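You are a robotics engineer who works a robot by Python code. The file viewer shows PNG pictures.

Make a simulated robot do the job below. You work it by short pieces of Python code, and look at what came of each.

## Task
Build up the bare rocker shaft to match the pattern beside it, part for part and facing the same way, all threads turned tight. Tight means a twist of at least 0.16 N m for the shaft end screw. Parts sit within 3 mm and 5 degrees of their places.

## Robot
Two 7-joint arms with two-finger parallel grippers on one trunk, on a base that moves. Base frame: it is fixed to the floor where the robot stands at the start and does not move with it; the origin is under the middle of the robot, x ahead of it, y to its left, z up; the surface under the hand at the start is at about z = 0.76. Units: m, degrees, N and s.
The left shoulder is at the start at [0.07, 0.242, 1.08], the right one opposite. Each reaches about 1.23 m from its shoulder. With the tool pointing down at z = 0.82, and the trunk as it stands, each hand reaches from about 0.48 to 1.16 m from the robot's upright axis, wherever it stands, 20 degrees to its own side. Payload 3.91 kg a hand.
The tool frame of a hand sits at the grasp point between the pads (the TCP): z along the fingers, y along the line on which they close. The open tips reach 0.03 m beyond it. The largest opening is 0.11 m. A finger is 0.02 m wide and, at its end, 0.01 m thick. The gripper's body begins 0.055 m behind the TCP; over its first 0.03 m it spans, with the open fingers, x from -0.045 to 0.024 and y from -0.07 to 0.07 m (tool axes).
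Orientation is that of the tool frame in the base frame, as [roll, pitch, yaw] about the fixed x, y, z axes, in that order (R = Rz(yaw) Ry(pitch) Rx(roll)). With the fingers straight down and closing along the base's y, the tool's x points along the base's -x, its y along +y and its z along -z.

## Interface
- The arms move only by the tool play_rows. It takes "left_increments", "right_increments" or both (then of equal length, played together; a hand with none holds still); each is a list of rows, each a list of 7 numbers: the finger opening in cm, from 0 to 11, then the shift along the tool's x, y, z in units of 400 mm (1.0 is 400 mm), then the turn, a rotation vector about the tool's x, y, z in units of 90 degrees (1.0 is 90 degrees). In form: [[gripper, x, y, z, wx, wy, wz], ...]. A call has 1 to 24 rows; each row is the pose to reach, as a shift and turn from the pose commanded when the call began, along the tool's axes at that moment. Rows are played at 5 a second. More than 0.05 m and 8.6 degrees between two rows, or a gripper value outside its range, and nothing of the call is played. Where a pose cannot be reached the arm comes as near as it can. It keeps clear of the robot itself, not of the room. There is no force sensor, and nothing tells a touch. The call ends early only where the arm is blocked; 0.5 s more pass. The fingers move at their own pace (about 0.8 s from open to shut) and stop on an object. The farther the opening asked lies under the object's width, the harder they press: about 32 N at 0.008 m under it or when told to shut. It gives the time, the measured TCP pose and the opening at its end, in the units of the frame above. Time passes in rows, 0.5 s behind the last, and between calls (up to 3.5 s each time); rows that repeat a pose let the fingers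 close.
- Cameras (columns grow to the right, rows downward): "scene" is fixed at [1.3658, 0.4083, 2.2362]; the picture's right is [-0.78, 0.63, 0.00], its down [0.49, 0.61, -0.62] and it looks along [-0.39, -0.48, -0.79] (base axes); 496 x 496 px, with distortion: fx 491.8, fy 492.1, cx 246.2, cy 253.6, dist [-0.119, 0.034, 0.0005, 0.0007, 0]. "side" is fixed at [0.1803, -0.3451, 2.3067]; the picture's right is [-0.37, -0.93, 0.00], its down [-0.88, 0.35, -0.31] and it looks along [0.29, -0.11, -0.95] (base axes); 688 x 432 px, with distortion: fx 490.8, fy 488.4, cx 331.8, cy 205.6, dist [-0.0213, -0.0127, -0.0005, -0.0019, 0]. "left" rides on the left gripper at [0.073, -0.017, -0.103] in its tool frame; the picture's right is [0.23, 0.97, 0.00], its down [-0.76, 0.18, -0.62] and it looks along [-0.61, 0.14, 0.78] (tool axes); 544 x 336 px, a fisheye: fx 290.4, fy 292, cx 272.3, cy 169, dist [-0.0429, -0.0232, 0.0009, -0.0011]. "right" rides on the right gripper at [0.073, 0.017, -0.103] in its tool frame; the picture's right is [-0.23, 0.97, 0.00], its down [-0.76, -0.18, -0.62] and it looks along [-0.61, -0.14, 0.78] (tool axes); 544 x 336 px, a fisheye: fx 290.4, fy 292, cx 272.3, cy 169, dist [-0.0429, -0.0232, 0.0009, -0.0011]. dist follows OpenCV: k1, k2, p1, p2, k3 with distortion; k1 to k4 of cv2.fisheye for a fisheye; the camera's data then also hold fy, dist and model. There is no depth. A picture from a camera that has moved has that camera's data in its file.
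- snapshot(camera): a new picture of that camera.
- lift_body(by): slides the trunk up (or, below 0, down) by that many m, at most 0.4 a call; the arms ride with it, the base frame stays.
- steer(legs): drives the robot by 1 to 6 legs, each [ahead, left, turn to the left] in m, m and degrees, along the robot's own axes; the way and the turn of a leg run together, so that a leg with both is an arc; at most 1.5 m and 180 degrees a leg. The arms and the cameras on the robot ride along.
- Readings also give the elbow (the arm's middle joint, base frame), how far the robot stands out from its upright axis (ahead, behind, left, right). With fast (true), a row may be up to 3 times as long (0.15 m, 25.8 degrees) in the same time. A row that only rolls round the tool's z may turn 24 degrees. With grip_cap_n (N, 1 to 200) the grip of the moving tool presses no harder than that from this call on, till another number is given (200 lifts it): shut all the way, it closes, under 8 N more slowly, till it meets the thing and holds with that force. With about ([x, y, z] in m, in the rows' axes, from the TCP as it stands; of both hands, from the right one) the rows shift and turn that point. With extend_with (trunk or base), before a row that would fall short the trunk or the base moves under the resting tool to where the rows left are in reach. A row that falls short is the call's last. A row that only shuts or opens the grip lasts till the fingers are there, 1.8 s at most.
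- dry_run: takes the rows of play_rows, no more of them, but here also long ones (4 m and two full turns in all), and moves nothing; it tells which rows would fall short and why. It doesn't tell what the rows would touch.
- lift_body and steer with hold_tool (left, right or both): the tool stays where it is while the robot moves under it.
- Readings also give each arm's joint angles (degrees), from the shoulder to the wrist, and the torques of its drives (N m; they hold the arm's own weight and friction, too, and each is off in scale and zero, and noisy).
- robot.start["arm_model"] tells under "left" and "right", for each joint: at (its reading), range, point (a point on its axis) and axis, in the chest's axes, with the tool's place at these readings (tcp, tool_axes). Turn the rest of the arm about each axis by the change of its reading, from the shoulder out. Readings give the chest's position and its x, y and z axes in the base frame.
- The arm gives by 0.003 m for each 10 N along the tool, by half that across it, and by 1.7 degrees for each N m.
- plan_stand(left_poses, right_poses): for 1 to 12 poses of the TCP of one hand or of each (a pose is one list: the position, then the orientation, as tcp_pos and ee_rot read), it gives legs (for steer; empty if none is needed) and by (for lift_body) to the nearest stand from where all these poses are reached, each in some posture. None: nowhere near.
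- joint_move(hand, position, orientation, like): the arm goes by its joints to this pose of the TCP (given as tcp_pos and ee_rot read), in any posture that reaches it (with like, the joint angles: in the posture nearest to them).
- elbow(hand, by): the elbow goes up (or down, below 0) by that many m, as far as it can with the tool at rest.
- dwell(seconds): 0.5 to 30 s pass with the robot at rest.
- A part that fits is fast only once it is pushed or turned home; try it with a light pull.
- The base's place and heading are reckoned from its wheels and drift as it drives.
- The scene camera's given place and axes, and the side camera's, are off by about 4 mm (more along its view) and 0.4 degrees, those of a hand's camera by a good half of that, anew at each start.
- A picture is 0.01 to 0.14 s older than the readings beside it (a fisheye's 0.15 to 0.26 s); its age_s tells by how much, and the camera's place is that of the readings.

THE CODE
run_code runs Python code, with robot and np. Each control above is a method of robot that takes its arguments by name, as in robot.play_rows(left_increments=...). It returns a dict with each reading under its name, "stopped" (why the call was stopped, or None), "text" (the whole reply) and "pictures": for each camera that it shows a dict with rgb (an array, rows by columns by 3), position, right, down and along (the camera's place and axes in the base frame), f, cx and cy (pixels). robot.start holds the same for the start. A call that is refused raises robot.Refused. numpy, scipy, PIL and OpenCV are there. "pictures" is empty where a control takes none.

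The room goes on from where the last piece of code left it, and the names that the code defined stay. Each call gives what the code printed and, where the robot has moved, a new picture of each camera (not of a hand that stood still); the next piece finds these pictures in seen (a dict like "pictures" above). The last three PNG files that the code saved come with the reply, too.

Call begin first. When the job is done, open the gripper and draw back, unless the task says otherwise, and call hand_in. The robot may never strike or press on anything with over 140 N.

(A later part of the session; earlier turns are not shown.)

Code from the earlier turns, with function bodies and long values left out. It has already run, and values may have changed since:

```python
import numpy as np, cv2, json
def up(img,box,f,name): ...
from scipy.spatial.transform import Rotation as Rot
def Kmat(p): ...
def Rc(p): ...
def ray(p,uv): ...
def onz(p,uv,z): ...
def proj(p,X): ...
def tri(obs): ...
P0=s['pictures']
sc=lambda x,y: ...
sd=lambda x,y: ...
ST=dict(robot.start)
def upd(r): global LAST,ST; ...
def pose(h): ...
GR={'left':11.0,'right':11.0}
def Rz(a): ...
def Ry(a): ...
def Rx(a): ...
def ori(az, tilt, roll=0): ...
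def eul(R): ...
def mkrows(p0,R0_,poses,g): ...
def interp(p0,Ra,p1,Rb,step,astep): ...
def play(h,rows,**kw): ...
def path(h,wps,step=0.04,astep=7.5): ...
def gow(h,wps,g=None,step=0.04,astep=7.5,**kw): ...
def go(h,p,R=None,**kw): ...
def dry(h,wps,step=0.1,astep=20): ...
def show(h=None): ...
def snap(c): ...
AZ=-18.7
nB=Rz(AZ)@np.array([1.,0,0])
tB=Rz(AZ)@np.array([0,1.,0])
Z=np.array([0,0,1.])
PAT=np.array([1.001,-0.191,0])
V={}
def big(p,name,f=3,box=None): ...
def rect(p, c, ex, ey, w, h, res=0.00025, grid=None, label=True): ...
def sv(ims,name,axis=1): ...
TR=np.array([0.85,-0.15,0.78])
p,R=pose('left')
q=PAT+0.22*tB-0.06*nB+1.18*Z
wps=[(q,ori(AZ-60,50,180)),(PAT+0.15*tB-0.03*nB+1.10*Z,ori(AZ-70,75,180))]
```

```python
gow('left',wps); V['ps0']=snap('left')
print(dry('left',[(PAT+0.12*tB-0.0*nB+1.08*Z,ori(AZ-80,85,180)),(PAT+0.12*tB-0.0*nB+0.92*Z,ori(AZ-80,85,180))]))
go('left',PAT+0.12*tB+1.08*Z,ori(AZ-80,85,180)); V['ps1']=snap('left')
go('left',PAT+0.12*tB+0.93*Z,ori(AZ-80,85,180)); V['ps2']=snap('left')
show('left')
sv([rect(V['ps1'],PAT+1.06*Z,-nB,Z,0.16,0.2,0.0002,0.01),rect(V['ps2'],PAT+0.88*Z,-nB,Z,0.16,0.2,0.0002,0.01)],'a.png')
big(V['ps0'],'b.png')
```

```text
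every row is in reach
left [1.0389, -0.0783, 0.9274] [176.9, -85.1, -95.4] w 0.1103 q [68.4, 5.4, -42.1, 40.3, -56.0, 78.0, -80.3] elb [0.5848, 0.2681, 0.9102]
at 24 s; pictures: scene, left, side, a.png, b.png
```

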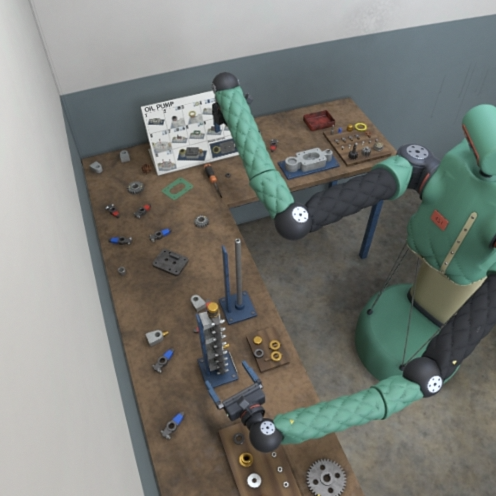

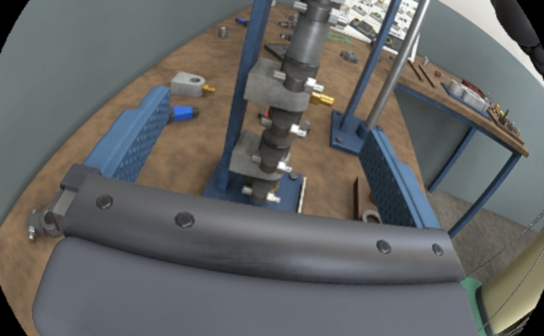

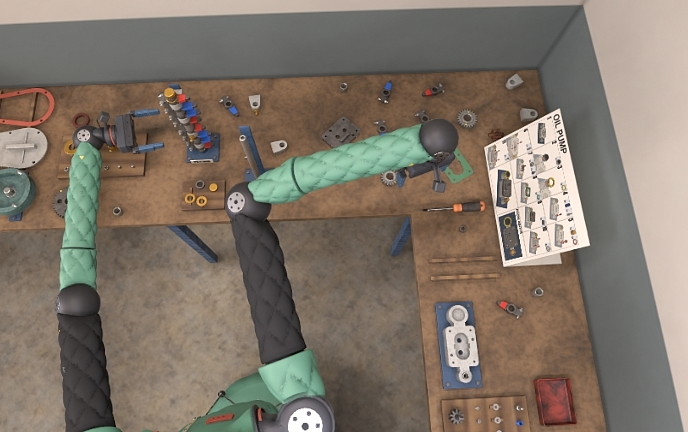

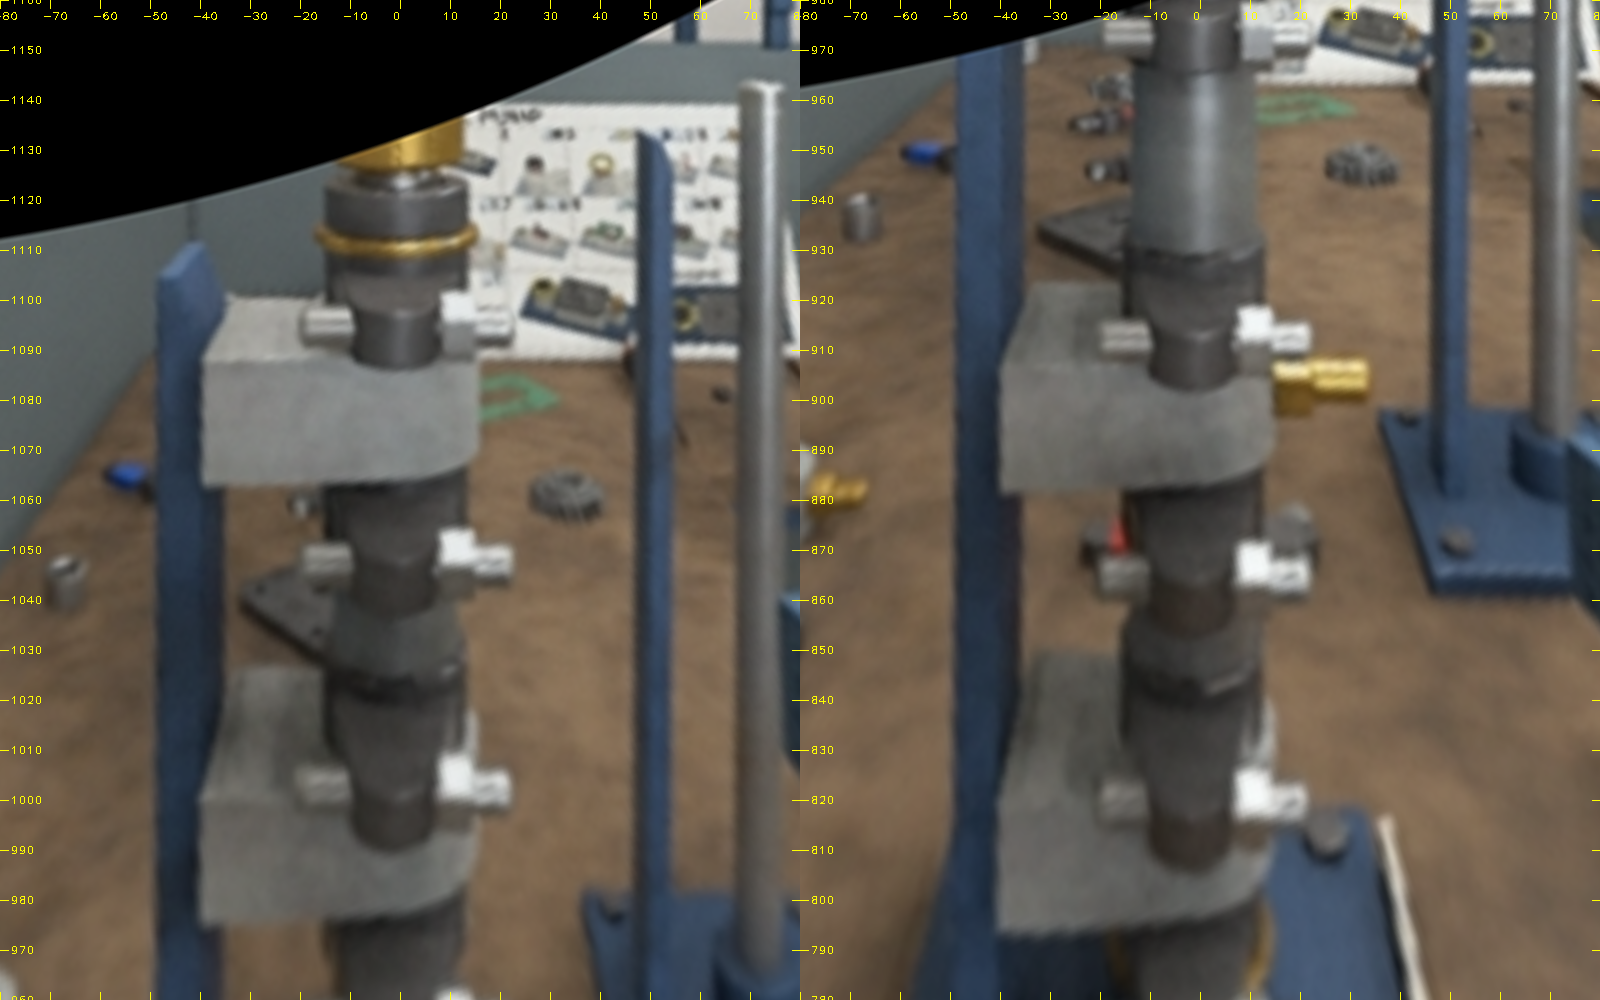

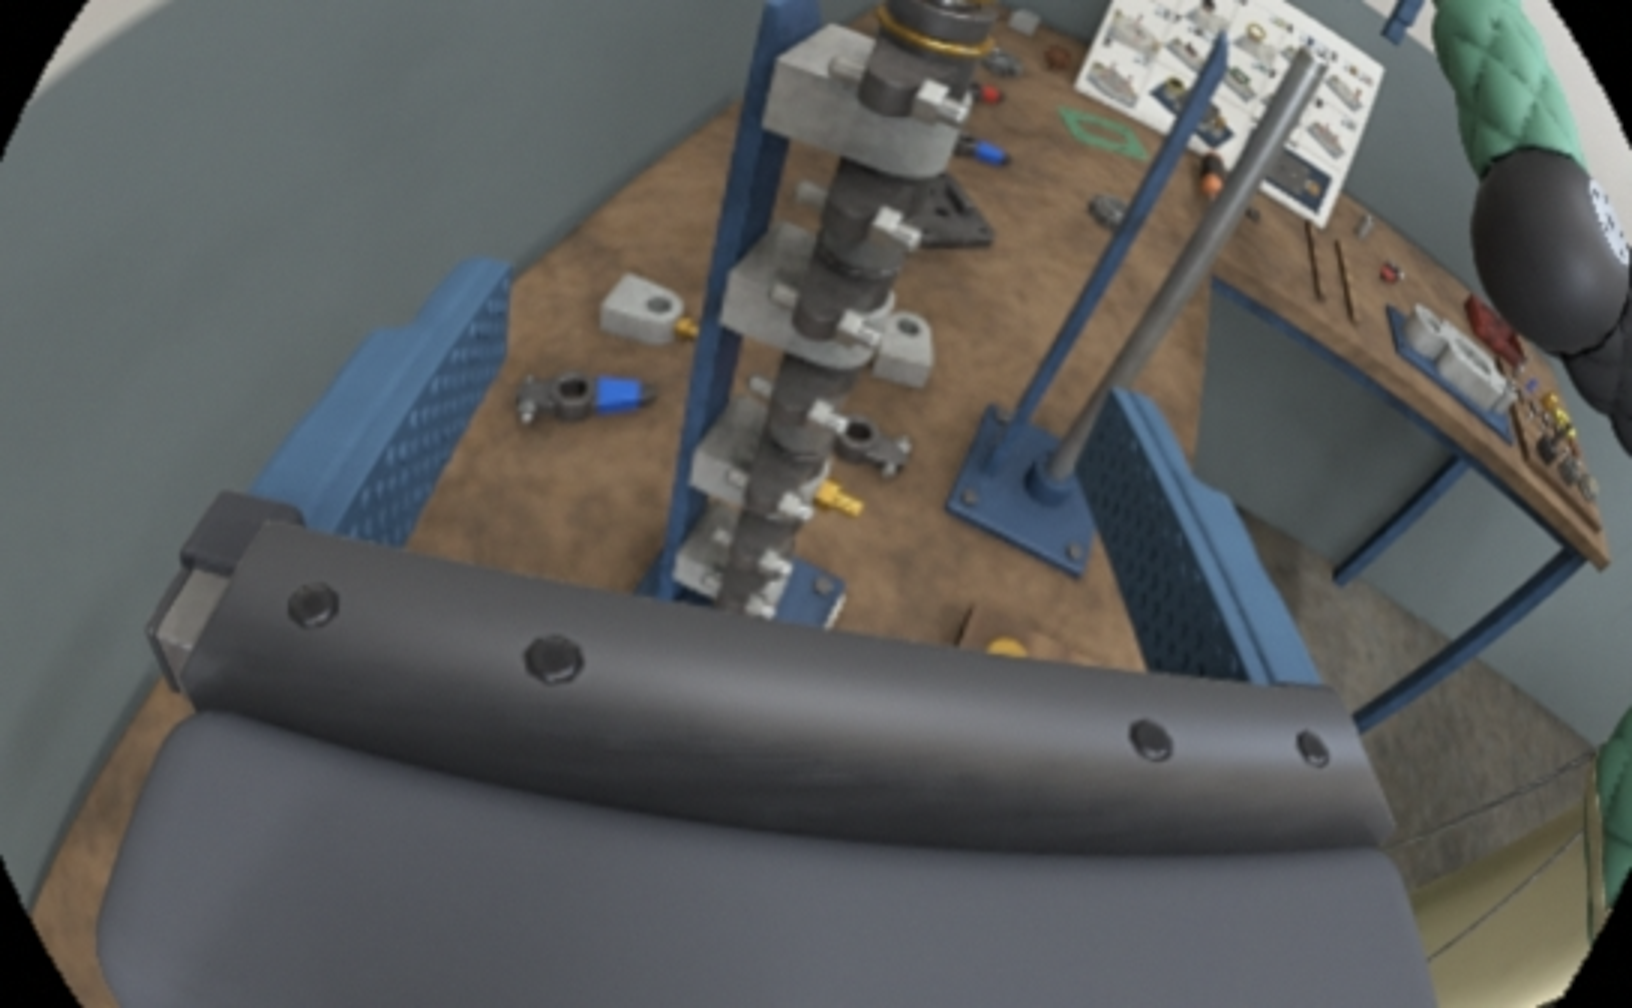

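```python
def B(a,b,z): return a*nB+b*tB+z*Z
def ab(p): return np.array([np.dot(p,nB),np.dot(p,tB),p[2]])
for n,(c,uv) in dict(spL=('side',(117,210)),blueL=('scene',(172,426)),redS=('side',(512,310)),spS=('side',(538,292)),nutS=('side',(462,229)),poster1=('side',(484,147)),poster2=('side',(504,267))).items():
    print(n,ab(onz(P0[c],uv,0.775)))
gow('left',[(PAT+0.16*tB+1.12*Z,ori(AZ-75,70,180)),(B(0.87,0.40,1.05),ori(AZ-60,30,180))])
show('left')
```

```text
spL [0.7997 0.4113 0.775 ]
blueL [1.2005 0.2844 0.775 ]
redS [ 0.4139 -0.8327  0.775 ]
spS [ 0.4648 -0.9234  0.775 ]
nutS [ 0.6806 -0.711   0.775 ]
poster1 [ 0.968  -0.8252  0.775 ]
poster2 [ 0.5493 -0.8286  0.775 ]
left [0.9519, 0.1009, 1.051] [-179.8, -30.0, -78.5] w 0.1103 q [85.1, 30.8, -65.2, 76.7, -83.5, 84.9, -33.1] elb [0.5502, 0.4864, 1.0547]
at 26 s; pictures: scene, left, side
```

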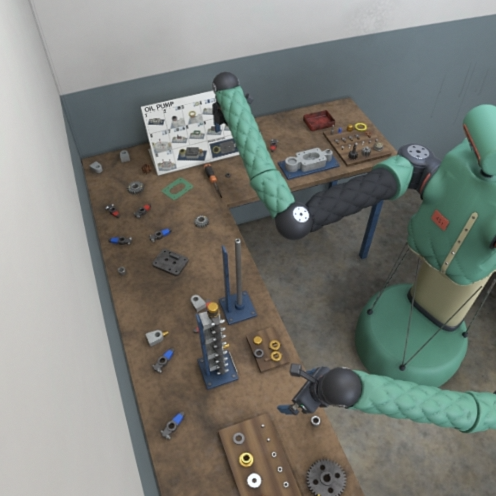

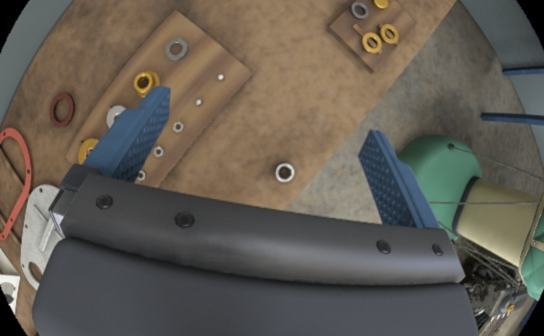

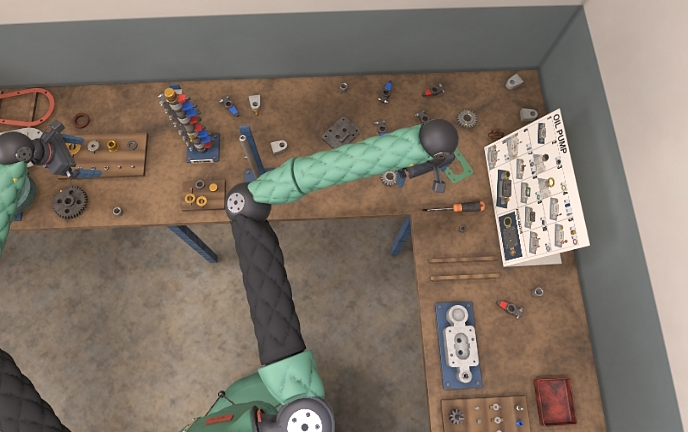

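```python
CAMP={'left':np.array([0.073,-0.017,-0.103]),'right':np.array([0.073,0.017,-0.103])}
def lookpose(h,T,dist,R,off=22):
    d=np.array([-np.sin(np.radians(off)),(0.08 if h=='left' else -0.08),np.cos(np.radians(off))]); d/=np.linalg.norm(d)
    return T-R@(CAMP[h]+dist*d)
RAW={}
def rsnap(h):
    r=robot.snapshot(camera=h); upd(r); p=dict(r['pictures'][h]); p['hand']=h
    p['tcp'],p['R']=pose(h); p['w']=ST[h+'_grip_width']
    return p
CL=[]
T=B(0.85,0.36,0.76)
for az,tl,d in [(-60,30,0.24),(-100,5,0.22),(-150,0,0.24),(-60,0,0.22),(-10,0,0.26),(40,5,0.22),(90,0,0.24),(30,30,0.24),(-10,50,0.24),(-50,55,0.28),(-20,25,0.34)]:
    R=ori(AZ+az,tl,180); p=lookpose('left',T,d,R)
    t=dry('left',[(p,R)])
    if 'every row is in reach' not in t: print(az,tl,t); continue
    e=go('left',p,R); CL.append(rsnap('left')); print(az,tl,ab(p),e,ST['left_joint angles'],ST['left_elbow'][2])
ims=[rect(p,T,-tB,nB,0.3,0.3,0.001) for p in CL]
while len(ims)%4: ims.append(ims[0]*0)
sv([np.concatenate(ims[i:i+4],1) for i in range(0,len(ims),4)],'a.png',0)
```

```text
-60 30 [0.8293 0.4001 0.8712] (array([ 1.4737, -1.2362, -2.2068]), np.float64(0.2830028331853472)) [73.2, 35.9, -68.0, 85.2, -88.8, 74.8, -34.4] 0.9615
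-100 5 [0.8505 0.3595 0.8607] (array([1.052 , 2.9126, 2.9534]), np.float64(0.3605550008177915)) [82.0, 25.6, -78.9, 76.8, -94.3, 93.3, -68.6] 1.0197
-150 0 [0.8367 0.3498 0.8788] (array([-0.8714, -2.4208,  0.6846]), np.float64(0.22360677504513093)) [84.6, 25.7, -81.9, 80.6, -96.1, 94.6, -114.4] 1.0384
-60 0 [0.855  0.3523 0.8603] (array([ 0.4241, -0.2077,  0.1692]), np.float64(0.24502017006512442)) [82.1, 24.0, -79.4, 76.8, -99.3, 95.0, -26.7] 1.0183
-10 0 [0.8744 0.3595 0.8973] (array([-0.6707,  0.0177, -2.1001]), np.float64(0.36055500081778896)) [83.2, 22.3, -76.7, 73.1, -99.6, 98.1, 20.5] 1.0294
40 5 [0.8499 0.3607 0.8607] (array([0.3018, 0.7835, 1.7534]), np.float64(0.5689333593879116)) [79.4, 25.3, -75.5, 80.7, -106.8, 95.9, 74.3] 0.9997
90 0 [0.8479 0.3766 0.8788] (array([ 0.1482, -0.3023, -0.7154]), np.float64(0.09999999999999985)) [77.8, 24.6, -70.3, 77.8, -104.7, 101.1, 121.0] 0.9887
30 30 [0.8099 0.3393 0.8712] (array([-0.4879, -0.4515, -0.5068]), np.float64(0.26446077584282573)) [82.0, 31.3, -83.5, 99.6, -126.5, 87.3, 78.7] 1.02
-10 50 [0.7713 0.3761 0.8491] (array([ 0.6892,  0.5704, -0.4042]), np.float64(0.3857538948487008)) [76.8, 46.6, -84.7, 110.4, -134.8, 49.9, 47.9] 0.9938
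-50 55 [0.7837 0.4473 0.8752] (array([0.3662, 0.9586, 0.0966]), np.float64(0.301315040192884)) [77.0, 50.6, -81.4, 95.0, -66.6, 40.9, -40.1] 1.0023
-20 25 [0.8155 0.3833 0.9743] (array([ 0.032 , -0.8075, -0.3519]), np.float64(0.47000398895244877)) [102.1, 37.9, -98.4, 95.0, -89.7, 64.1, 20.1] 1.1643
at 49 s; pictures: scene, left, side, a.png
```

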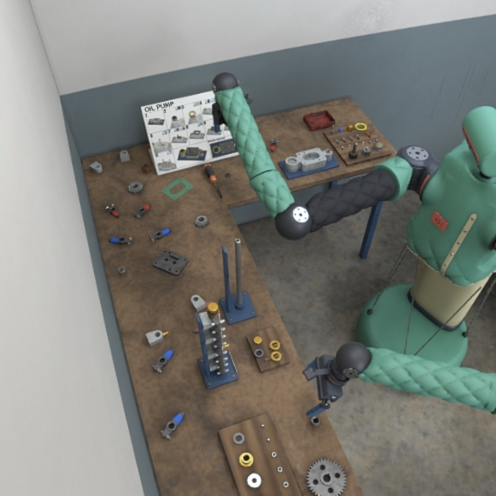

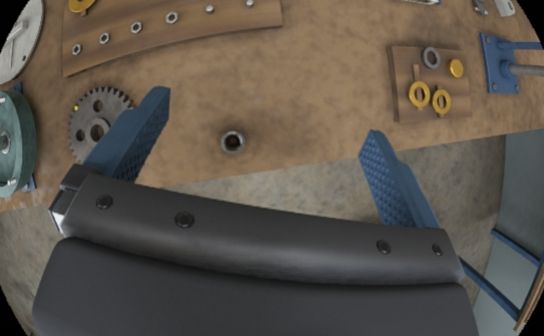

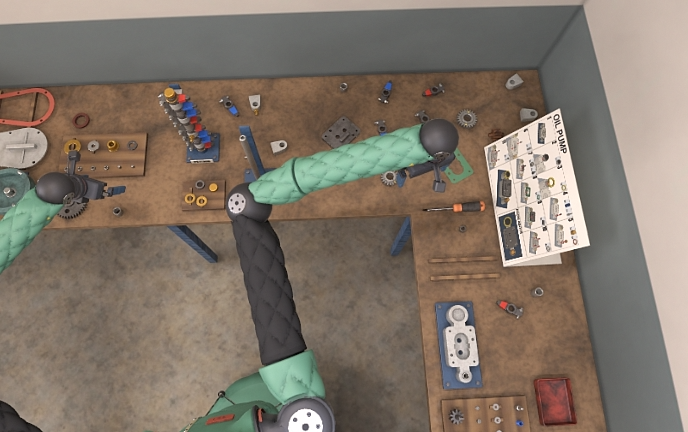

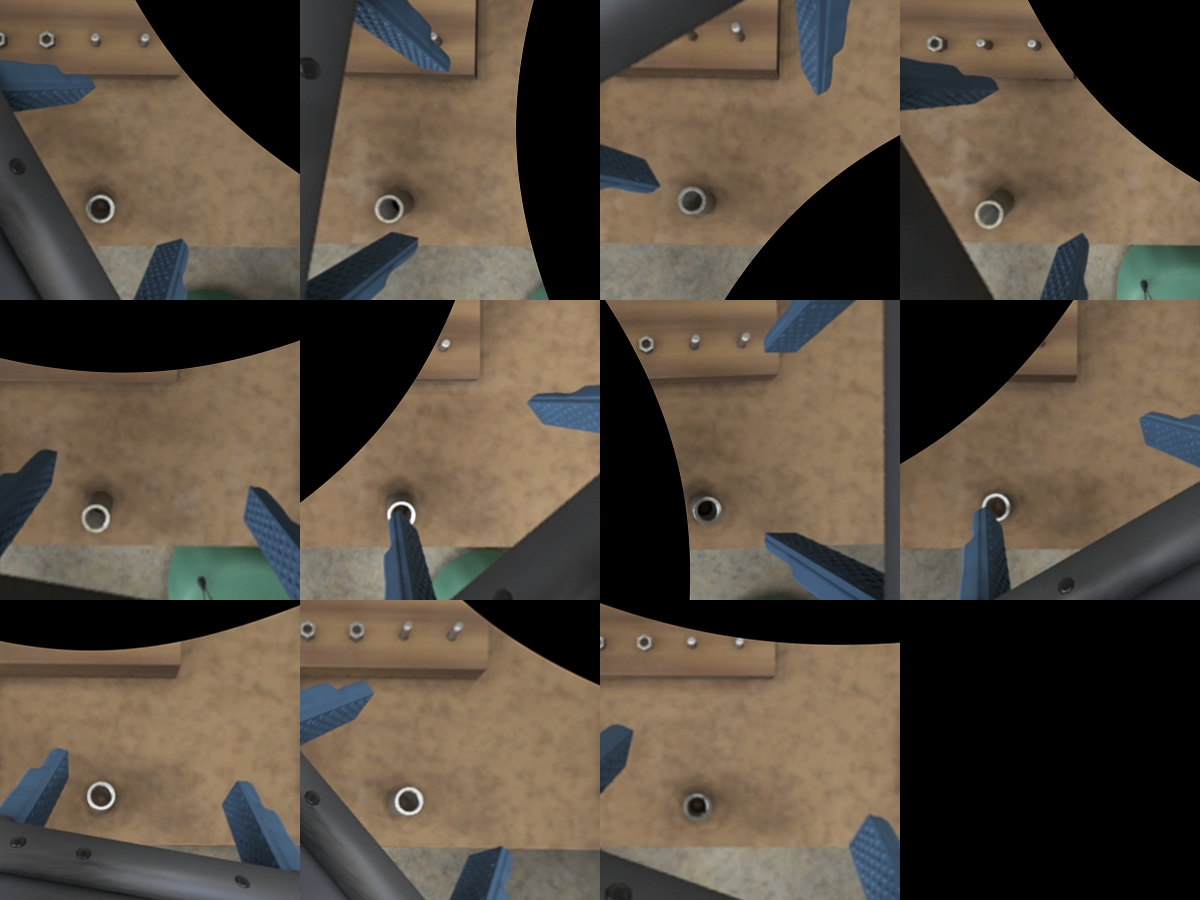

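```python
from scipy.optimize import least_squares
DEL={'left':np.zeros(6),'right':np.zeros(6)}
def cal(p,d=None):
    if 'hand' not in p: return p
    d=DEL[p['hand']] if d is None else d
    q=dict(p); M=Rc(p); q['position']=p['position']+M@d[:3]; M=M@Rot.from_rotvec(d[3:]).as_matrix()
    q['right'],q['down'],q['along']=M.T; q.pop('hand'); q['h']=p['hand']; return q
def bp(im):
    g=im.astype(np.float32).mean(2)+1
    g=np.log(g); return cv2.GaussianBlur(g,(0,0),1.5)-cv2.GaussianBlur(g,(0,0),12)
def woodmask(im):
    f=im.astype(np.float32)+1; r=f[...,0]/f[...,2]
    return (r>1.25)&(r<2.0)&(f[...,0]>50)&(f[...,0]/f[...,1]<1.45)&(f[...,0]/f[...,1]>1.12)
def matches(views,T,w,h,valid,res=0.0005,ps=28,sr=14,thr=0.72,stepm=0.02):
    cs=[cal(p) for p in views]
    ims=[rect(c,T,-tB,nB,w,h,res) for c in cs]; bs=[bp(i) for i in ims]
    ms=[cv2.erode(woodmask(cv2.GaussianBlur(i,(0,0),2)).astype(np.uint8),np.ones((15,15),np.uint8)) for i in ims]
    H,W=bs[0].shape; tr=[]
    toX=lambda x,y:T+(x-W/2+.5)*res*(-tB)-(y-H/2+.5)*res*nB
    st=int(stepm/res)
    for y in range(ps+sr,H-ps-sr,st):
        for x in range(ps+sr,W-ps-sr,st):
            X=toX(x,y)
            if not valid(ab(X)): continue
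            ok=[i for i in range(len(cs)) if ms[i][y-ps:y+ps+1,x-ps:x+ps+1].all()]
            if len(ok)<3: continue
            ref=min(ok,key=lambda i:np.linalg.norm(cs[i]['position']-X))
            t=bs[ref][y-ps:y+ps+1,x-ps:x+ps+1]; obs=[(ref,proj(cs[ref],X)[0])]
            for i in ok:
                if i==ref: continue
                m=cv2.matchTemplate(bs[i][y-ps-sr:y+ps+sr+1,x-ps-sr:x+ps+sr+1],t,cv2.TM_CCOEFF_NORMED)
                _,v,_,(u0,v0)=cv2.minMaxLoc(m)
                if v<thr or u0 in(0,2*sr) or v0 in(0,2*sr): continue
                du=(m[v0,u0-1]-m[v0,u0+1])/(2*(m[v0,u0-1]-2*v+m[v0,u0+1])); dv=(m[v0-1,u0]-m[v0+1,u0])/(2*(m[v0-1,u0]-2*v+m[v0+1,u0]))
                obs.append((i,proj(cs[i],toX(x+u0+du-sr,y+v0+dv-sr))[0]))
            if len(obs)>=3: tr.append(obs)
    return tr
def fitcal(views,tr,h,z0=0.76):
    vi=np.array([i for o in tr for i,_ in o]); ti=np.array([k for k,o in enumerate(tr) for _ in o]); uv=np.array([u for o in tr for _,u in o])
    cnt=np.bincount(ti)
    def pts(x):
        X=np.zeros((len(uv),3))
        for i,p in enumerate(views):
            m=vi==i
            if m.any(): X[m]=onz(cal(p,x[:6]),uv[m],x[6])
        M=np.c_[[np.bincount(ti,X[:,k])/cnt for k in range(2)]].T
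        return (X[:,:2]-M[ti])*1000
    f=lambda x:np.r_[pts(x).ravel(),x[:3]/0.003,x[3:6]/0.005]
    x0=np.r_[DEL[h],z0]; print('before',pts(x0).std())
    r=least_squares(f,x0,loss='soft_l1',f_scale=0.5,x_scale=0.001); e=pts(r.x)
    print(len(tr),len(uv),'after',e.std(),'d mm',r.x[:3]*1000,'deg',np.degrees(r.x[3:6]),'z',r.x[6])
    for i in range(len(views)): 
        if (vi==i).any(): print(i,(vi==i).sum(),e[vi==i].mean(0),e[vi==i].std(0))
    return r.x
valid=lambda q:(0.775<q[0]<0.905) and np.hypot(q[0]-0.8,q[1]-0.41)>0.04 and 0.22<q[1]<0.48
zt=0.76
for it in range(2):
    tr=matches(CL,B(0.85,0.36,zt),0.34,0.24,valid,stepm=0.014)
    x=fitcal(CL,tr,'left',zt); DEL['left']=x[:6]; zt=x[6]
```

```text
before 1.3635623472220202
112 757 after 1.134192641363167 d mm [-2.587   2.1802 -0.3785] deg [0.2998 0.463  1.5012] z 0.7603496438511592
0 69 [-0.5897  0.2769] [0.5762 0.3355]
1 51 [0.2991 0.1623] [0.3542 0.4471]
2 55 [ 0.317  -1.1642] [0.7145 0.6032]
3 63 [ 0.4486 -0.4268] [0.6306 0.5103]
4 81 [-0.3976 -0.0841] [0.6392 0.304 ]
5 55 [-0.0111  0.6476] [0.5532 0.4011]
6 67 [2.2844 0.1949] [1.9394 1.6059]
7 49 [-1.7979  0.0791] [0.3517 0.2237]
8 75 [ 0.9554 -0.8856] [0.3518 0.4899]
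9 90 [-1.6932  0.1402] [0.7298 0.7609]
10 102 [0.2777 0.7019] [0.5122 0.497 ]
before 1.1160605496259048
113 774 after 1.1143912564183536 d mm [-2.5162  2.0622 -0.0718] deg [0.2862 0.4394 1.5156] z 0.7603243877519084
0 68 [-0.5616  0.2585] [0.4839 0.2992]
1 51 [0.3545 0.1711] [0.3525 0.4479]
2 55 [ 0.2579 -1.1473] [0.7199 0.6276]
3 61 [ 0.4986 -0.4197] [0.5563 0.4597]
4 85 [-0.4032 -0.0636] [0.6022 0.2867]
5 58 [0.0365 0.6045] [0.5767 0.4271]
6 67 [2.2566 0.1988] [1.9148 1.5924]
7 53 [-1.7427  0.0332] [0.3705 0.234 ]
8 79 [ 0.9268 -0.8395] [0.363  0.5253]
9 94 [-1.6946  0.1535] [0.6904 0.7454]
10 103 [0.3389 0.6753] [0.4914 0.4804]
at 49 s; pictures: none, as the robot has not moved
```

```python
def dwell(t=0.6): return upd(robot.dwell(seconds=t))
def gow(h,wps,g=None,step=0.04,astep=7.5,settle=0.6,**kw):
    g=GR[h] if g is None else g
    L=path(h,wps,step,astep); tgt=L[-1]
    while L:
        n=len(L); k=n if n<=24 else int(np.ceil(n/np.ceil(n/24)))
        p,R=pose(h); r=play(h,mkrows(p,R,L[:k],g),**kw)
        if settle: dwell(settle)
        p,R=pose(h); e=np.linalg.norm(p-L[k-1][0]); L=L[k:]
        if r['stopped'] or e>0.01:
            print('short',e,r['text']); raise RuntimeError('short')
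    p,R=pose(h)
    return np.round((p-tgt[0])*1000,1),round(float(np.degrees(np.linalg.norm(Rot.from_matrix(R.T@tgt[1]).as_rotvec()))),2)
CL=[]
for az,tl,d in [(-20,25,0.30),(-50,50,0.28),(-10,50,0.24),(30,30,0.24),(90,0,0.24),(40,5,0.22),(-10,0,0.26),(-60,0,0.22),(-150,0,0.24),(-100,5,0.22),(-60,30,0.24)]:
    R=ori(AZ+az,tl,180); p=lookpose('left',T,d,R)
    e=go('left',p,R); a=pose('left')[0]; dwell(0.5); CL.append(rsnap('left')); print(az,tl,e,(pose('left')[0]-a)*1000,CL[-1]['age_s'])
DEL['left']=np.zeros(6); zt=0.76
for it in range(2):
    tr=matches(CL,B(0.85,0.36,zt),0.34,0.24,valid,stepm=0.014)
    x=fitcal(CL,tr,'left',zt); DEL['left']=x[:6]; zt=x[6]
```

```text
-20 25 (array([-0.8,  0.5, -1.2]), 0.27) [ 0.2 -0.7  0.4] 0.167
-50 50 (array([-1.2,  0.8,  0.4]), 0.46) [ 0.1  0.  -0.1] 0.193
-10 50 (array([-0.8, -0.9,  0.5]), 0.51) [-0.1  0.1  0.1] 0.185
30 30 (array([ 1.8,  0.2, -0.6]), 0.4) [0. 0. 0.] 0.192
90 0 (array([-0.7, -1.2,  1.5]), 0.44) [ 0.  -0.1  0.1] 0.165
40 5 (array([ 1.1,  0.2, -0.7]), 0.41) [ 0.   0.  -0.1] 0.19
-10 0 (array([-1.2,  1. ,  1.7]), 0.22) [0.  0.1 0. ] 0.181
-60 0 (array([-0.1, -1.5, -1.9]), 0.14) [0. 0. 0.] 0.172
-150 0 (array([1.5, 1. , 1.7]), 0.25) [ 0.   0.  -0.1] 0.177
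-100 5 (array([-0.6,  0.8,  0.3]), 0.29) [0. 0. 0.] 0.168
-60 30 (array([-1.6,  1. , -1.7]), 0.2) [ 0.   0.  -0.1] 0.192
before 1.1677159452969552
110 772 after 0.6683537580650555 d mm [ 1.263  -1.5513  2.4752] deg [-0.2986  0.0268  0.0259] z 0.7586205093486647
0 93 [0.3589 0.5468] [0.2639 0.2069]
1 95 [-1.4    -0.3565] [0.2417 0.2843]
2 77 [ 0.1005 -0.0836] [0.2887 0.2564]
3 55 [-0.5473  1.0108] [0.2773 0.2103]
4 71 [0.0043 0.4837] [0.2345 0.1505]
5 57 [ 0.4106 -0.3622] [0.1725 0.1734]
6 87 [-0.0785 -0.4849] [0.2868 0.152 ]
7 60 [-0.8122 -0.5774] [0.3021 0.2114]
8 55 [ 0.9633 -0.4805] [0.2556 0.2162]
9 54 [0.6651 0.5485] [0.2513 0.1918]
10 68 [ 0.9549 -0.0911] [0.3889 0.3213]
before 0.6654256606188935
112 796 after 0.6649968290512971 d mm [ 1.3252 -1.938   3.2535] deg [-0.3356  0.0008  0.0547] z 0.7585738090730765
0 100 [0.3137 0.5161] [0.2663 0.2476]
1 94 [-1.4024 -0.3369] [0.2368 0.2875]
2 81 [ 0.1191 -0.0939] [0.3012 0.2661]
3 56 [-0.5302  1.0346] [0.2702 0.1887]
4 76 [-0.0105  0.4946] [0.2409 0.194 ]
5 61 [ 0.4276 -0.348 ] [0.214  0.1737]
6 91 [-0.111  -0.5111] [0.282  0.1769]
7 58 [-0.8304 -0.5966] [0.2702 0.1704]
8 57 [ 0.9924 -0.5057] [0.2908 0.2363]
9 53 [0.6348 0.5477] [0.264  0.2005]
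10 69 [ 0.9169 -0.0831] [0.3955 0.3269]
at 82 s; pictures: scene, left, side
```

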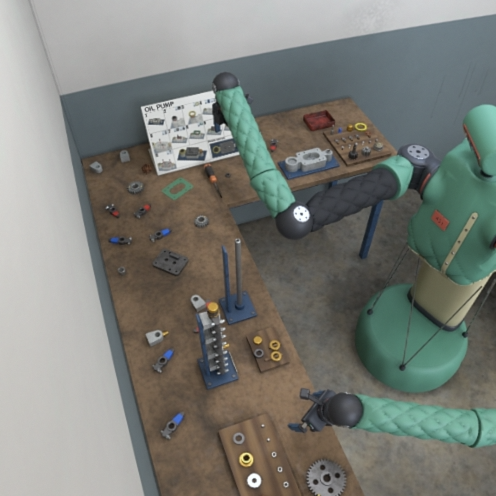

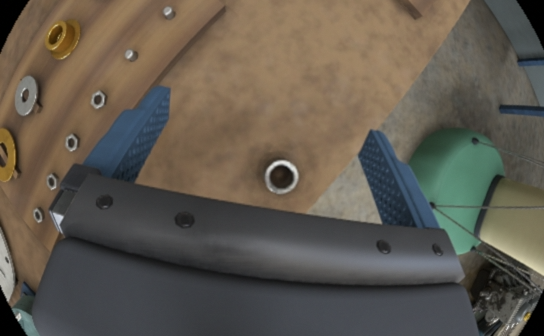

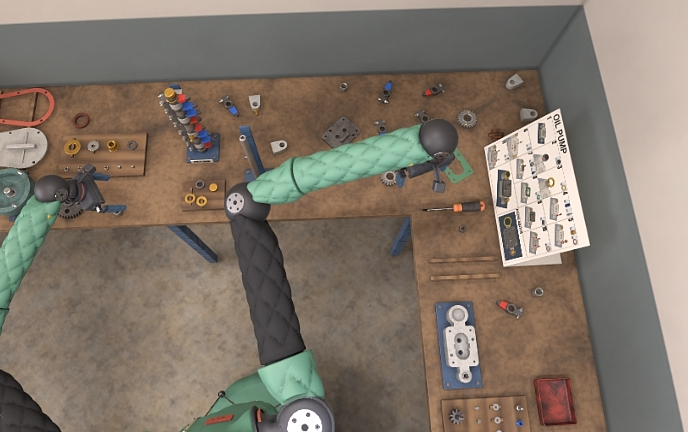

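```python
AM=robot.start['arm_model']
def chest(): return np.array(ST['chest position']),np.array(ST['chest axes']).T
def fk(h,q,ch=None):
    m=AM[h]; R=np.eye(3); t=np.zeros(3); pts=[]
    for i in range(7):
        a=np.array(m['axis'][i]); a=a/np.linalg.norm(a); c=np.array(m['point'][i])
        pts.append(R@c+t)
        Q=Rot.from_rotvec(a*np.radians(q[i]-m['at'][i])).as_matrix()
        t=R@(c-Q@c)+t; R=R@Q
    cp,cR=ch or chest()
    return cp+cR@(R@np.array(m['tcp'])+t),cR@R@np.array(m['tool_axes']).T,np.array(pts)@cR.T+cp
for h in ['left','right']:
    p,R,J=fk(h,ST[h+'_joint angles']); print(h,p-pose(h)[0],eul(R),ST[h+'_ee_rot'],J[3],ST[h+'_elbow'])
def ik(h,p,R,q0,ch=None,w=0.002):
    lo,hi=np.array(AM[h]['range']).T; q0=np.array(q0,float)
    def f(q):
        a,A,_=fk(h,q,ch); return np.r_[(a-p)*100,Rot.from_matrix(A.T@R).as_rotvec()*20,(q-q0)*w]
    r=least_squares(f,np.clip(q0,lo+1.1,hi-1.1),bounds=(lo+1,hi-1)); return r.x,np.linalg.norm(r.fun[:6])
QN=[85,30,-65,77,-83,85,-33]
tgt=B(0.72,-0.42,1.15); Rt=ori(AZ,0,180)
q1,e=ik('right',tgt,Rt,QN); print(q1,e)
q0=np.array(ST['right_joint angles'])
for s_ in np.linspace(0,1,9):
    p,R,J=fk('right',q0+(q1-q0)*s_); print(round(s_,2),'tcp',ab(p),'elb',ab(J[3]),'wr',ab(J[5]))
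```

```text
left [-0.011   0.0012  0.0107] [-179.1542  -30.2917  -79.2669] [-179.8, -30.0, -79.0] [0.5113 0.5412 0.9829] [0.5124, 0.54, 0.9821]
right [-0.0146  0.0028  0.0097] [-179.9475    0.5859  179.964 ] [179.8, -0.1, -179.9] [ 0.6062 -0.2871  1.1365] [0.6058, -0.2892, 1.1345]
[ 149.9239   86.4708 -123.1997  108.6579  -77.6222  114.       42.5271] 0.013982399562972427
0.0 tcp [ 0.7243 -0.5257  1.1615] elb [ 0.6663 -0.0776  1.1365] wr [ 0.7224 -0.5261  1.3516]
0.12 tcp [ 0.5831 -0.6629  1.4313] elb [ 0.6681 -0.1716  1.2103] wr [ 0.5678 -0.5199  1.5556]
0.25 tcp [ 0.3707 -0.6287  1.6918] elb [ 0.6479 -0.2651  1.2695] wr [ 0.426  -0.4473  1.6796]
0.38 tcp [ 0.2276 -0.4265  1.8562] elb [ 0.6117 -0.3565  1.3085] wr [ 0.3489 -0.3455  1.7344]
0.5 tcp [ 0.2642 -0.1856  1.8883] elb [ 0.5654 -0.4445  1.3238] wr [ 0.355  -0.2599  1.7388]
0.62 tcp [ 0.4545 -0.0618  1.7967] elb [ 0.5135 -0.527   1.3133] wr [ 0.4301 -0.2264  1.7049]
0.75 tcp [ 0.6609 -0.1126  1.6093] elb [ 0.4598 -0.6005  1.2764] wr [ 0.5397 -0.2572  1.6319]
0.88 tcp [ 0.7568 -0.2688  1.3723] elb [ 0.408  -0.6599  1.214 ] wr [ 0.6457 -0.335   1.5116]
1.0 tcp [ 0.7201 -0.42    1.15  ] elb [ 0.3618 -0.6994  1.1295] wr [ 0.7199 -0.4201  1.34  ]
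at 82 s; pictures: none, as the robot has not moved
```

```python
print(go('left',B(0.80,0.50,1.05),ori(AZ-30,20,180)))
tgt=B(0.72,-0.45,1.08); Rt=ori(AZ,10,180)
q1,e=ik('right',tgt,Rt,[100,45,-100,100,-85,90,0],w=0.01); print(q1,e)
q0=np.array(ST['right_joint angles'])
for s_ in np.linspace(0,1,9):
    p,R,J=fk('right',q0+(q1-q0)*s_); print(round(s_,2),'tcp',ab(p),'elb',ab(J[3]),'wr',ab(J[5]))
for n,(u,v) in dict(a=((559,110),(142,107)),).items():
    print(ab(tri([(P0['side'],u),(P0['scene'],v)])[0]),tri([(P0['side'],u),(P0['scene'],v)])[1])
```

```text
(array([-1.7,  0.7,  2.2]), 0.61)
[110.2358  94.704  -87.7168 114.6074 -88.2425 103.2497  38.1736] 0.014567018141573827
0.0 tcp [ 0.724  -0.5253  1.1619] elb [ 0.666  -0.0771  1.1366] wr [ 0.7221 -0.5255  1.3519]
0.12 tcp [ 0.5986 -0.6775  1.3613] elb [ 0.6775 -0.18    1.1638] wr [ 0.5992 -0.5449  1.4974]
0.25 tcp [ 0.436  -0.6826  1.5888] elb [ 0.6692 -0.2812  1.1842] wr [ 0.4973 -0.503   1.5987]
0.38 tcp [ 0.3358 -0.5325  1.767 ] elb [ 0.6434 -0.3781  1.1956] wr [ 0.4452 -0.4273  1.6526]
0.5 tcp [ 0.3738 -0.3183  1.8293] elb [ 0.6022 -0.4687  1.1964] wr [ 0.4523 -0.3524  1.6597]
0.62 tcp [ 0.5329 -0.1707  1.75  ] elb [ 0.5468 -0.5511  1.1856] wr [ 0.5083 -0.3089  1.622 ]
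0.75 tcp [ 0.7083 -0.1685  1.5537] elb [ 0.4786 -0.6229  1.1628] wr [ 0.5871 -0.3144  1.5418]
0.88 tcp [ 0.785  -0.2909  1.3049] elb [ 0.3986 -0.6809  1.1283] wr [ 0.6563 -0.3677  1.4217]
1.0 tcp [ 0.7201 -0.45    1.08  ] elb [ 0.3087 -0.7213  1.0832] wr [ 0.6871 -0.4501  1.2672]
[ 0.9685 -0.9797  1.0128] [array([-0.8,  1.1]), array([-0.7, -0.6])]
at 85 s; pictures: scene, left, side
```

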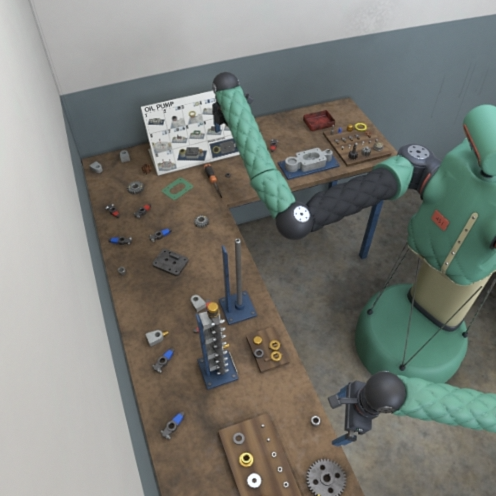

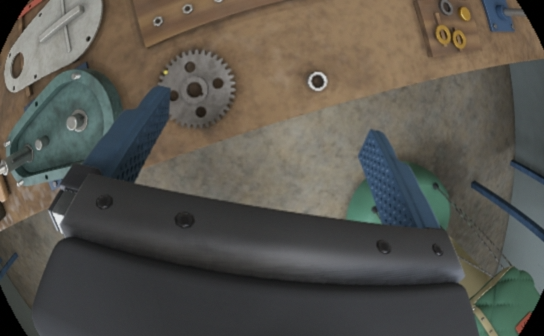

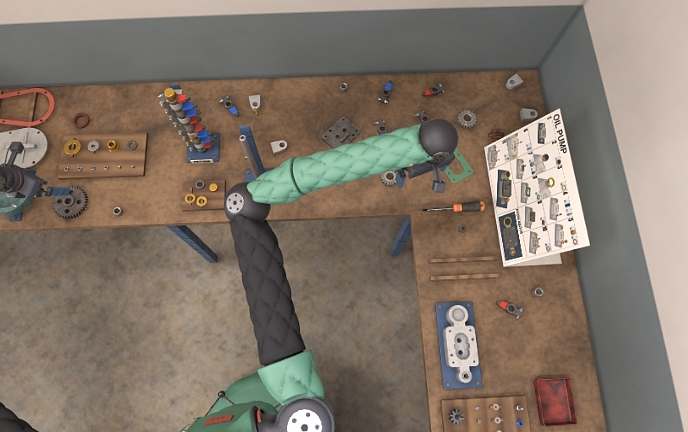

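```python
for s_ in [0.2,0.4,0.6,0.8,0.95]:
    q=q0+(q1-q0)*s_; p,R,J=fk('right',q)
    r=upd(robot.joint_move(hand='right',position=list(p),orientation=list(eul(R)),like=list(q)))
    print(s_,r['stopped'],np.round(q),ST['right_joint angles'],ab(np.array(ST['right_elbow'])))
    if np.abs(np.array(ST['right_joint angles'])-q).max()>30: break
show()
```

```text
0.2 None [ 97.  20.  33. 104. -97. -71. -77.] [126.2, -5.1, 62.4, 104.6, -141.9, -35.4, -54.0] [ 0.5435 -0.0549  1.4138]
left [0.9163, 0.2183, 1.0521] [179.5, -20.0, -48.4] w 0.1103 q [91.5, 41.9, -74.7, 86.4, -88.6, 86.1, -3.7] elb [0.4947, 0.5765, 1.0986]
right [0.2476, -0.8233, 1.4997] [-112.1, 26.0, 140.3] w 0.1101 q [126.2, -5.1, 62.4, 104.6, -141.9, -35.4, -54.0] elb [0.4972, -0.2262, 1.4138]
at 89 s; pictures: scene, right, side
```

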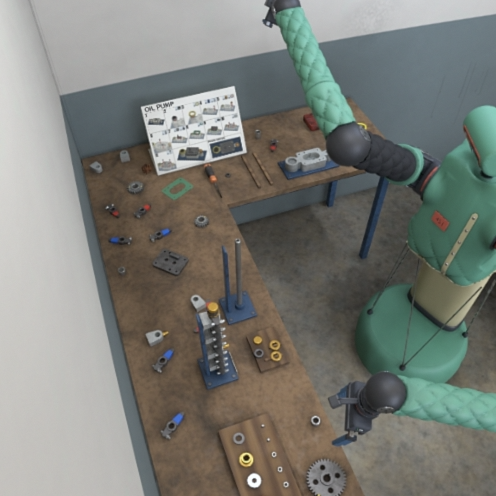

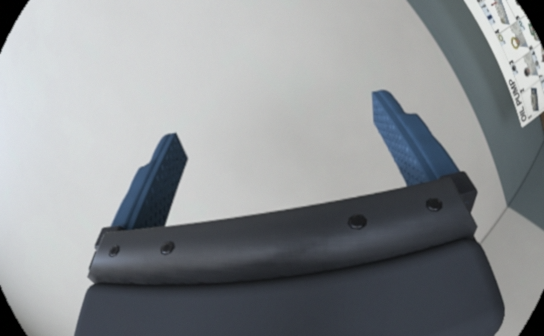

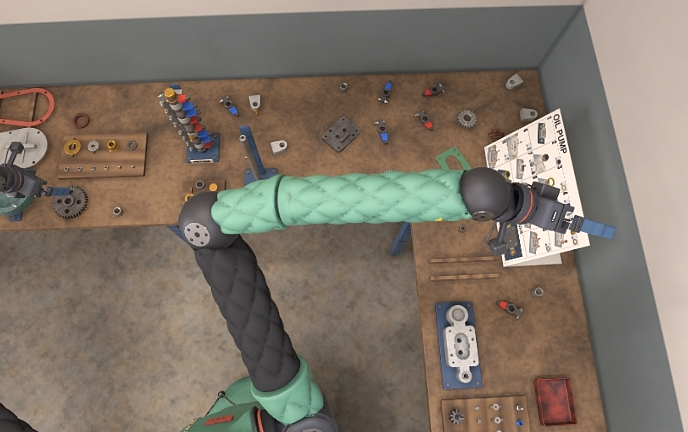

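```python
V['scene1']=seen['scene']; V['side1']=seen['side']
for s_ in [0.55,0.8]:
    q=q0+(q1-q0)*s_; p,R,J=fk('right',q)
    try:
        r=upd(robot.joint_move(hand='right',position=list(p),orientation=list(eul(R)),like=list(q)))
        print(s_,r['stopped'],np.round(q),ST['right_joint angles'],ab(np.array(ST['right_elbow'])))
    except robot.Refused as e: print(s_,'refused',e)
show()
```

```text
0.55 refused it found no way there; nothing moved
0.8 refused it found no way there; nothing moved
left [0.9163, 0.2183, 1.0521] [179.5, -20.0, -48.4] w 0.1103 q [91.5, 41.9, -74.7, 86.4, -88.6, 86.1, -3.7] elb [0.4947, 0.5765, 1.0986]
right [0.2476, -0.8233, 1.4997] [-112.1, 26.0, 140.3] w 0.1101 q [126.2, -5.1, 62.4, 104.6, -141.9, -35.4, -54.0] elb [0.4972, -0.2262, 1.4138]
at 89 s; pictures: scene, side
```

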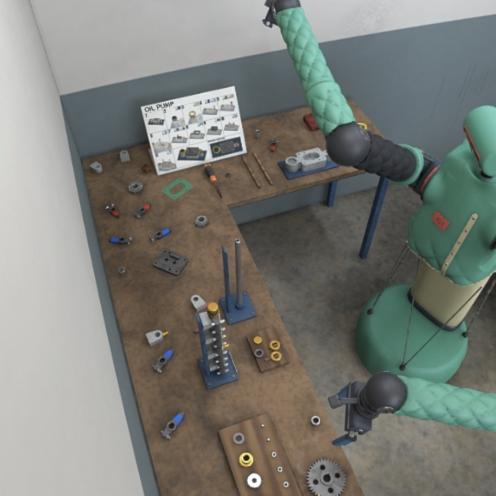

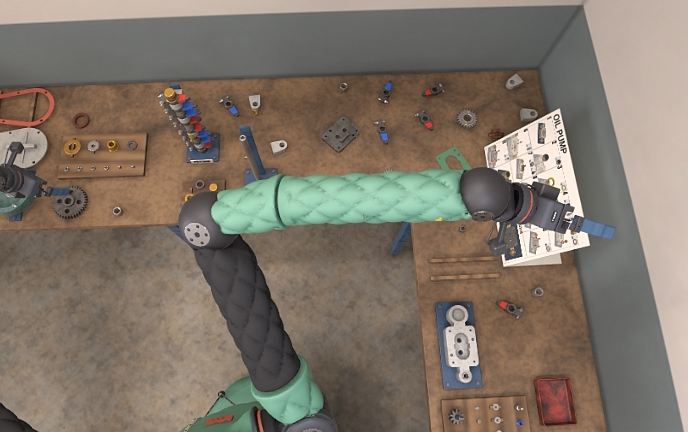

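```python
wps=[(B(0.70,-0.45,1.5),ori(AZ-10,90,150))]
print(dry('right',wps))
p,R=pose('right'); print(R)
print(gow('right',wps)); show('right')
r=upd(robot.elbow(hand='right',by=-0.4)); print(r['text'])
```

```text
every row is in reach
[[-0.6915  0.5528 -0.4649]
 [ 0.5741  0.03   -0.8182]
 [-0.4384 -0.8328 -0.3381]]
(array([ 0.6, -3.2, -2.3]), 0.22)
right [0.5194, -0.6539, 1.4977] [90.0, -60.2, 61.4] w 0.1101 q [41.7, 99.1, 9.6, 118.7, 51.6, -73.0, -160.6] elb [0.0371, -0.778, 1.1697]
time: 102.5
left_tcp_pos: [0.9178, 0.2168, 1.0516]
left_ee_rot: [179.6, -19.8, -48.3]
left_grip_width: 0.1103
left_joint angles: [91.4, 41.7, -74.0, 85.8, -88.6, 86.7, -4.0]
left_joint torques: [40.88, -1.89, 13.25, -2.32, -0.45, -0.8, 0.29]
left_elbow: [0.4974, 0.5726, 1.0921]
right_tcp_pos: [0.5192, -0.6544, 1.4974]
right_ee_rot: [90.1, -60.1, 61.3]
right_grip_width: 0.1101
right_joint angles: [-42.6, 92.6, 100.6, 118.1, 48.2, -80.9, -167.6]
right_joint torques: [11.66, 25.67, 11.82, -3.51, -0.5, 0.52, -0.23]
right_elbow: [0.1045, -0.7813, 1.1214]
right hand out of reach, approached as far as the arm can: row 1
trunk travel left (down, up): [-0.523, 0.417]
robot x, y, heading: [-0.0017, -0.0023, 0.2]
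stands out: [0.978, 0.27, 0.667, 0.865]
chest position: [0.0084, -0.0025, 1.0717]
chest axes: [[1.0, 0.0, -0.0078], [0.0, 1.0, 0.0021], [0.0078, -0.0021, 1.0]]
at 102 s; pictures: scene, right, side
```

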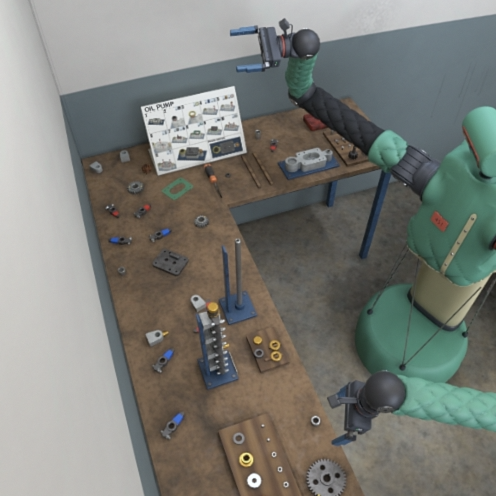

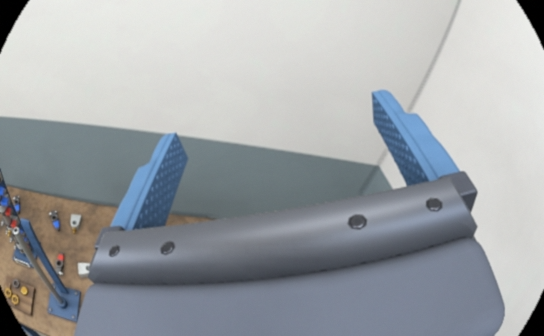

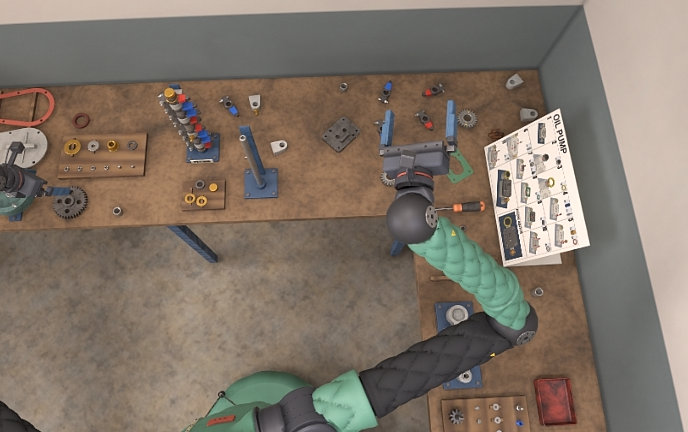

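```python
V['scene2']=seen['scene']; V['side2']=seen['side']
def jm(h,p,R,like):
    try:
        r=upd(robot.joint_move(hand=h,position=[float(v) for v in p],orientation=[float(v) for v in eul(R)],like=[float(v) for v in like])); dwell(0.6)
        print('jm',r['stopped'],ST[h+'_joint angles'],ab(np.array(ST[h+'_elbow']))); return True
    except robot.Refused as e: print('refused',e); return False
for (p,R) in [(B(0.85,-0.45,1.40),ori(AZ,60,180)),(B(0.80,-0.45,1.25),ori(AZ,30,180)),(B(0.95,-0.45,1.40),ori(AZ,80,180))]:
    q,e=ik('right',p,R,[100,45,-75,90,-70,60,0],w=0.02); print(q,e)
    if jm('right',p,R,q): break
show('right')
```

```text
[ 114.3969   80.0807  -67.8982   99.2203 -112.5265   84.9737   30.2698] 0.08600827601333005
jm None [15.7, 139.1, -11.8, 100.4, -68.8, 33.7, 31.3] [ 0.1904 -0.5725  1.471 ]
right [0.6605, -0.6988, 1.3993] [-179.5, -60.0, -19.1] w 0.1101 q [15.7, 139.1, -11.8, 100.4, -68.8, 33.7, 31.3] elb [-0.0032, -0.6033, 1.471]
at 109 s; pictures: scene, right, side
```

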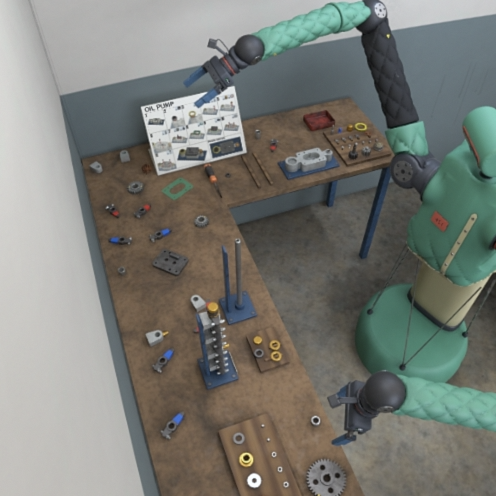

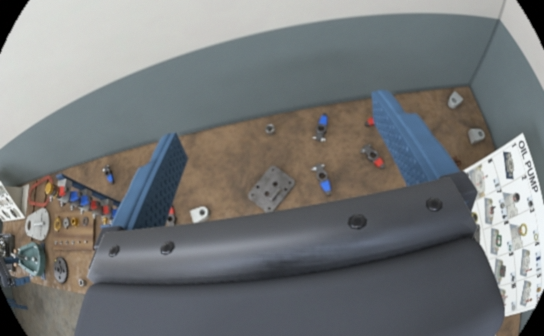

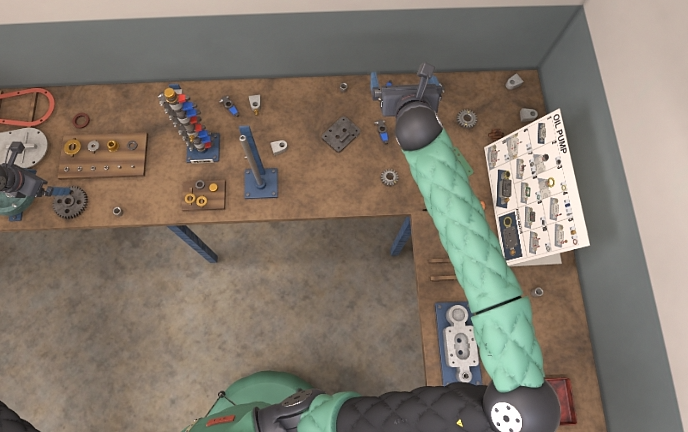

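```python
for p,R in [(B(0.95,-0.40,1.25),ori(AZ,40,180)),(B(1.0,-0.35,1.05),ori(AZ,25,180))]:
    print(dry('right',[(p,R)])); print(go('right',p,R)); show('right')
```

```text
every row is in reach
(array([-1.3,  1.3,  1.8]), 0.14)
right [0.7703, -0.6822, 1.2518] [180.0, -40.1, -18.8] w 0.1101 q [-5.5, 133.2, 0.9, 92.7, -66.3, 46.4, 30.1] elb [0.141, -0.6358, 1.4397]
every row is in reach
(array([ 0.7, -1. , -1.7]), 0.3)
right [0.8357, -0.6531, 1.0483] [179.7, -24.9, -18.5] w 0.1101 q [-27.2, 133.8, 6.2, 88.8, -61.3, 45.3, 29.9] elb [0.2736, -0.6273, 1.3909]
at 114 s; pictures: scene, right, side
```

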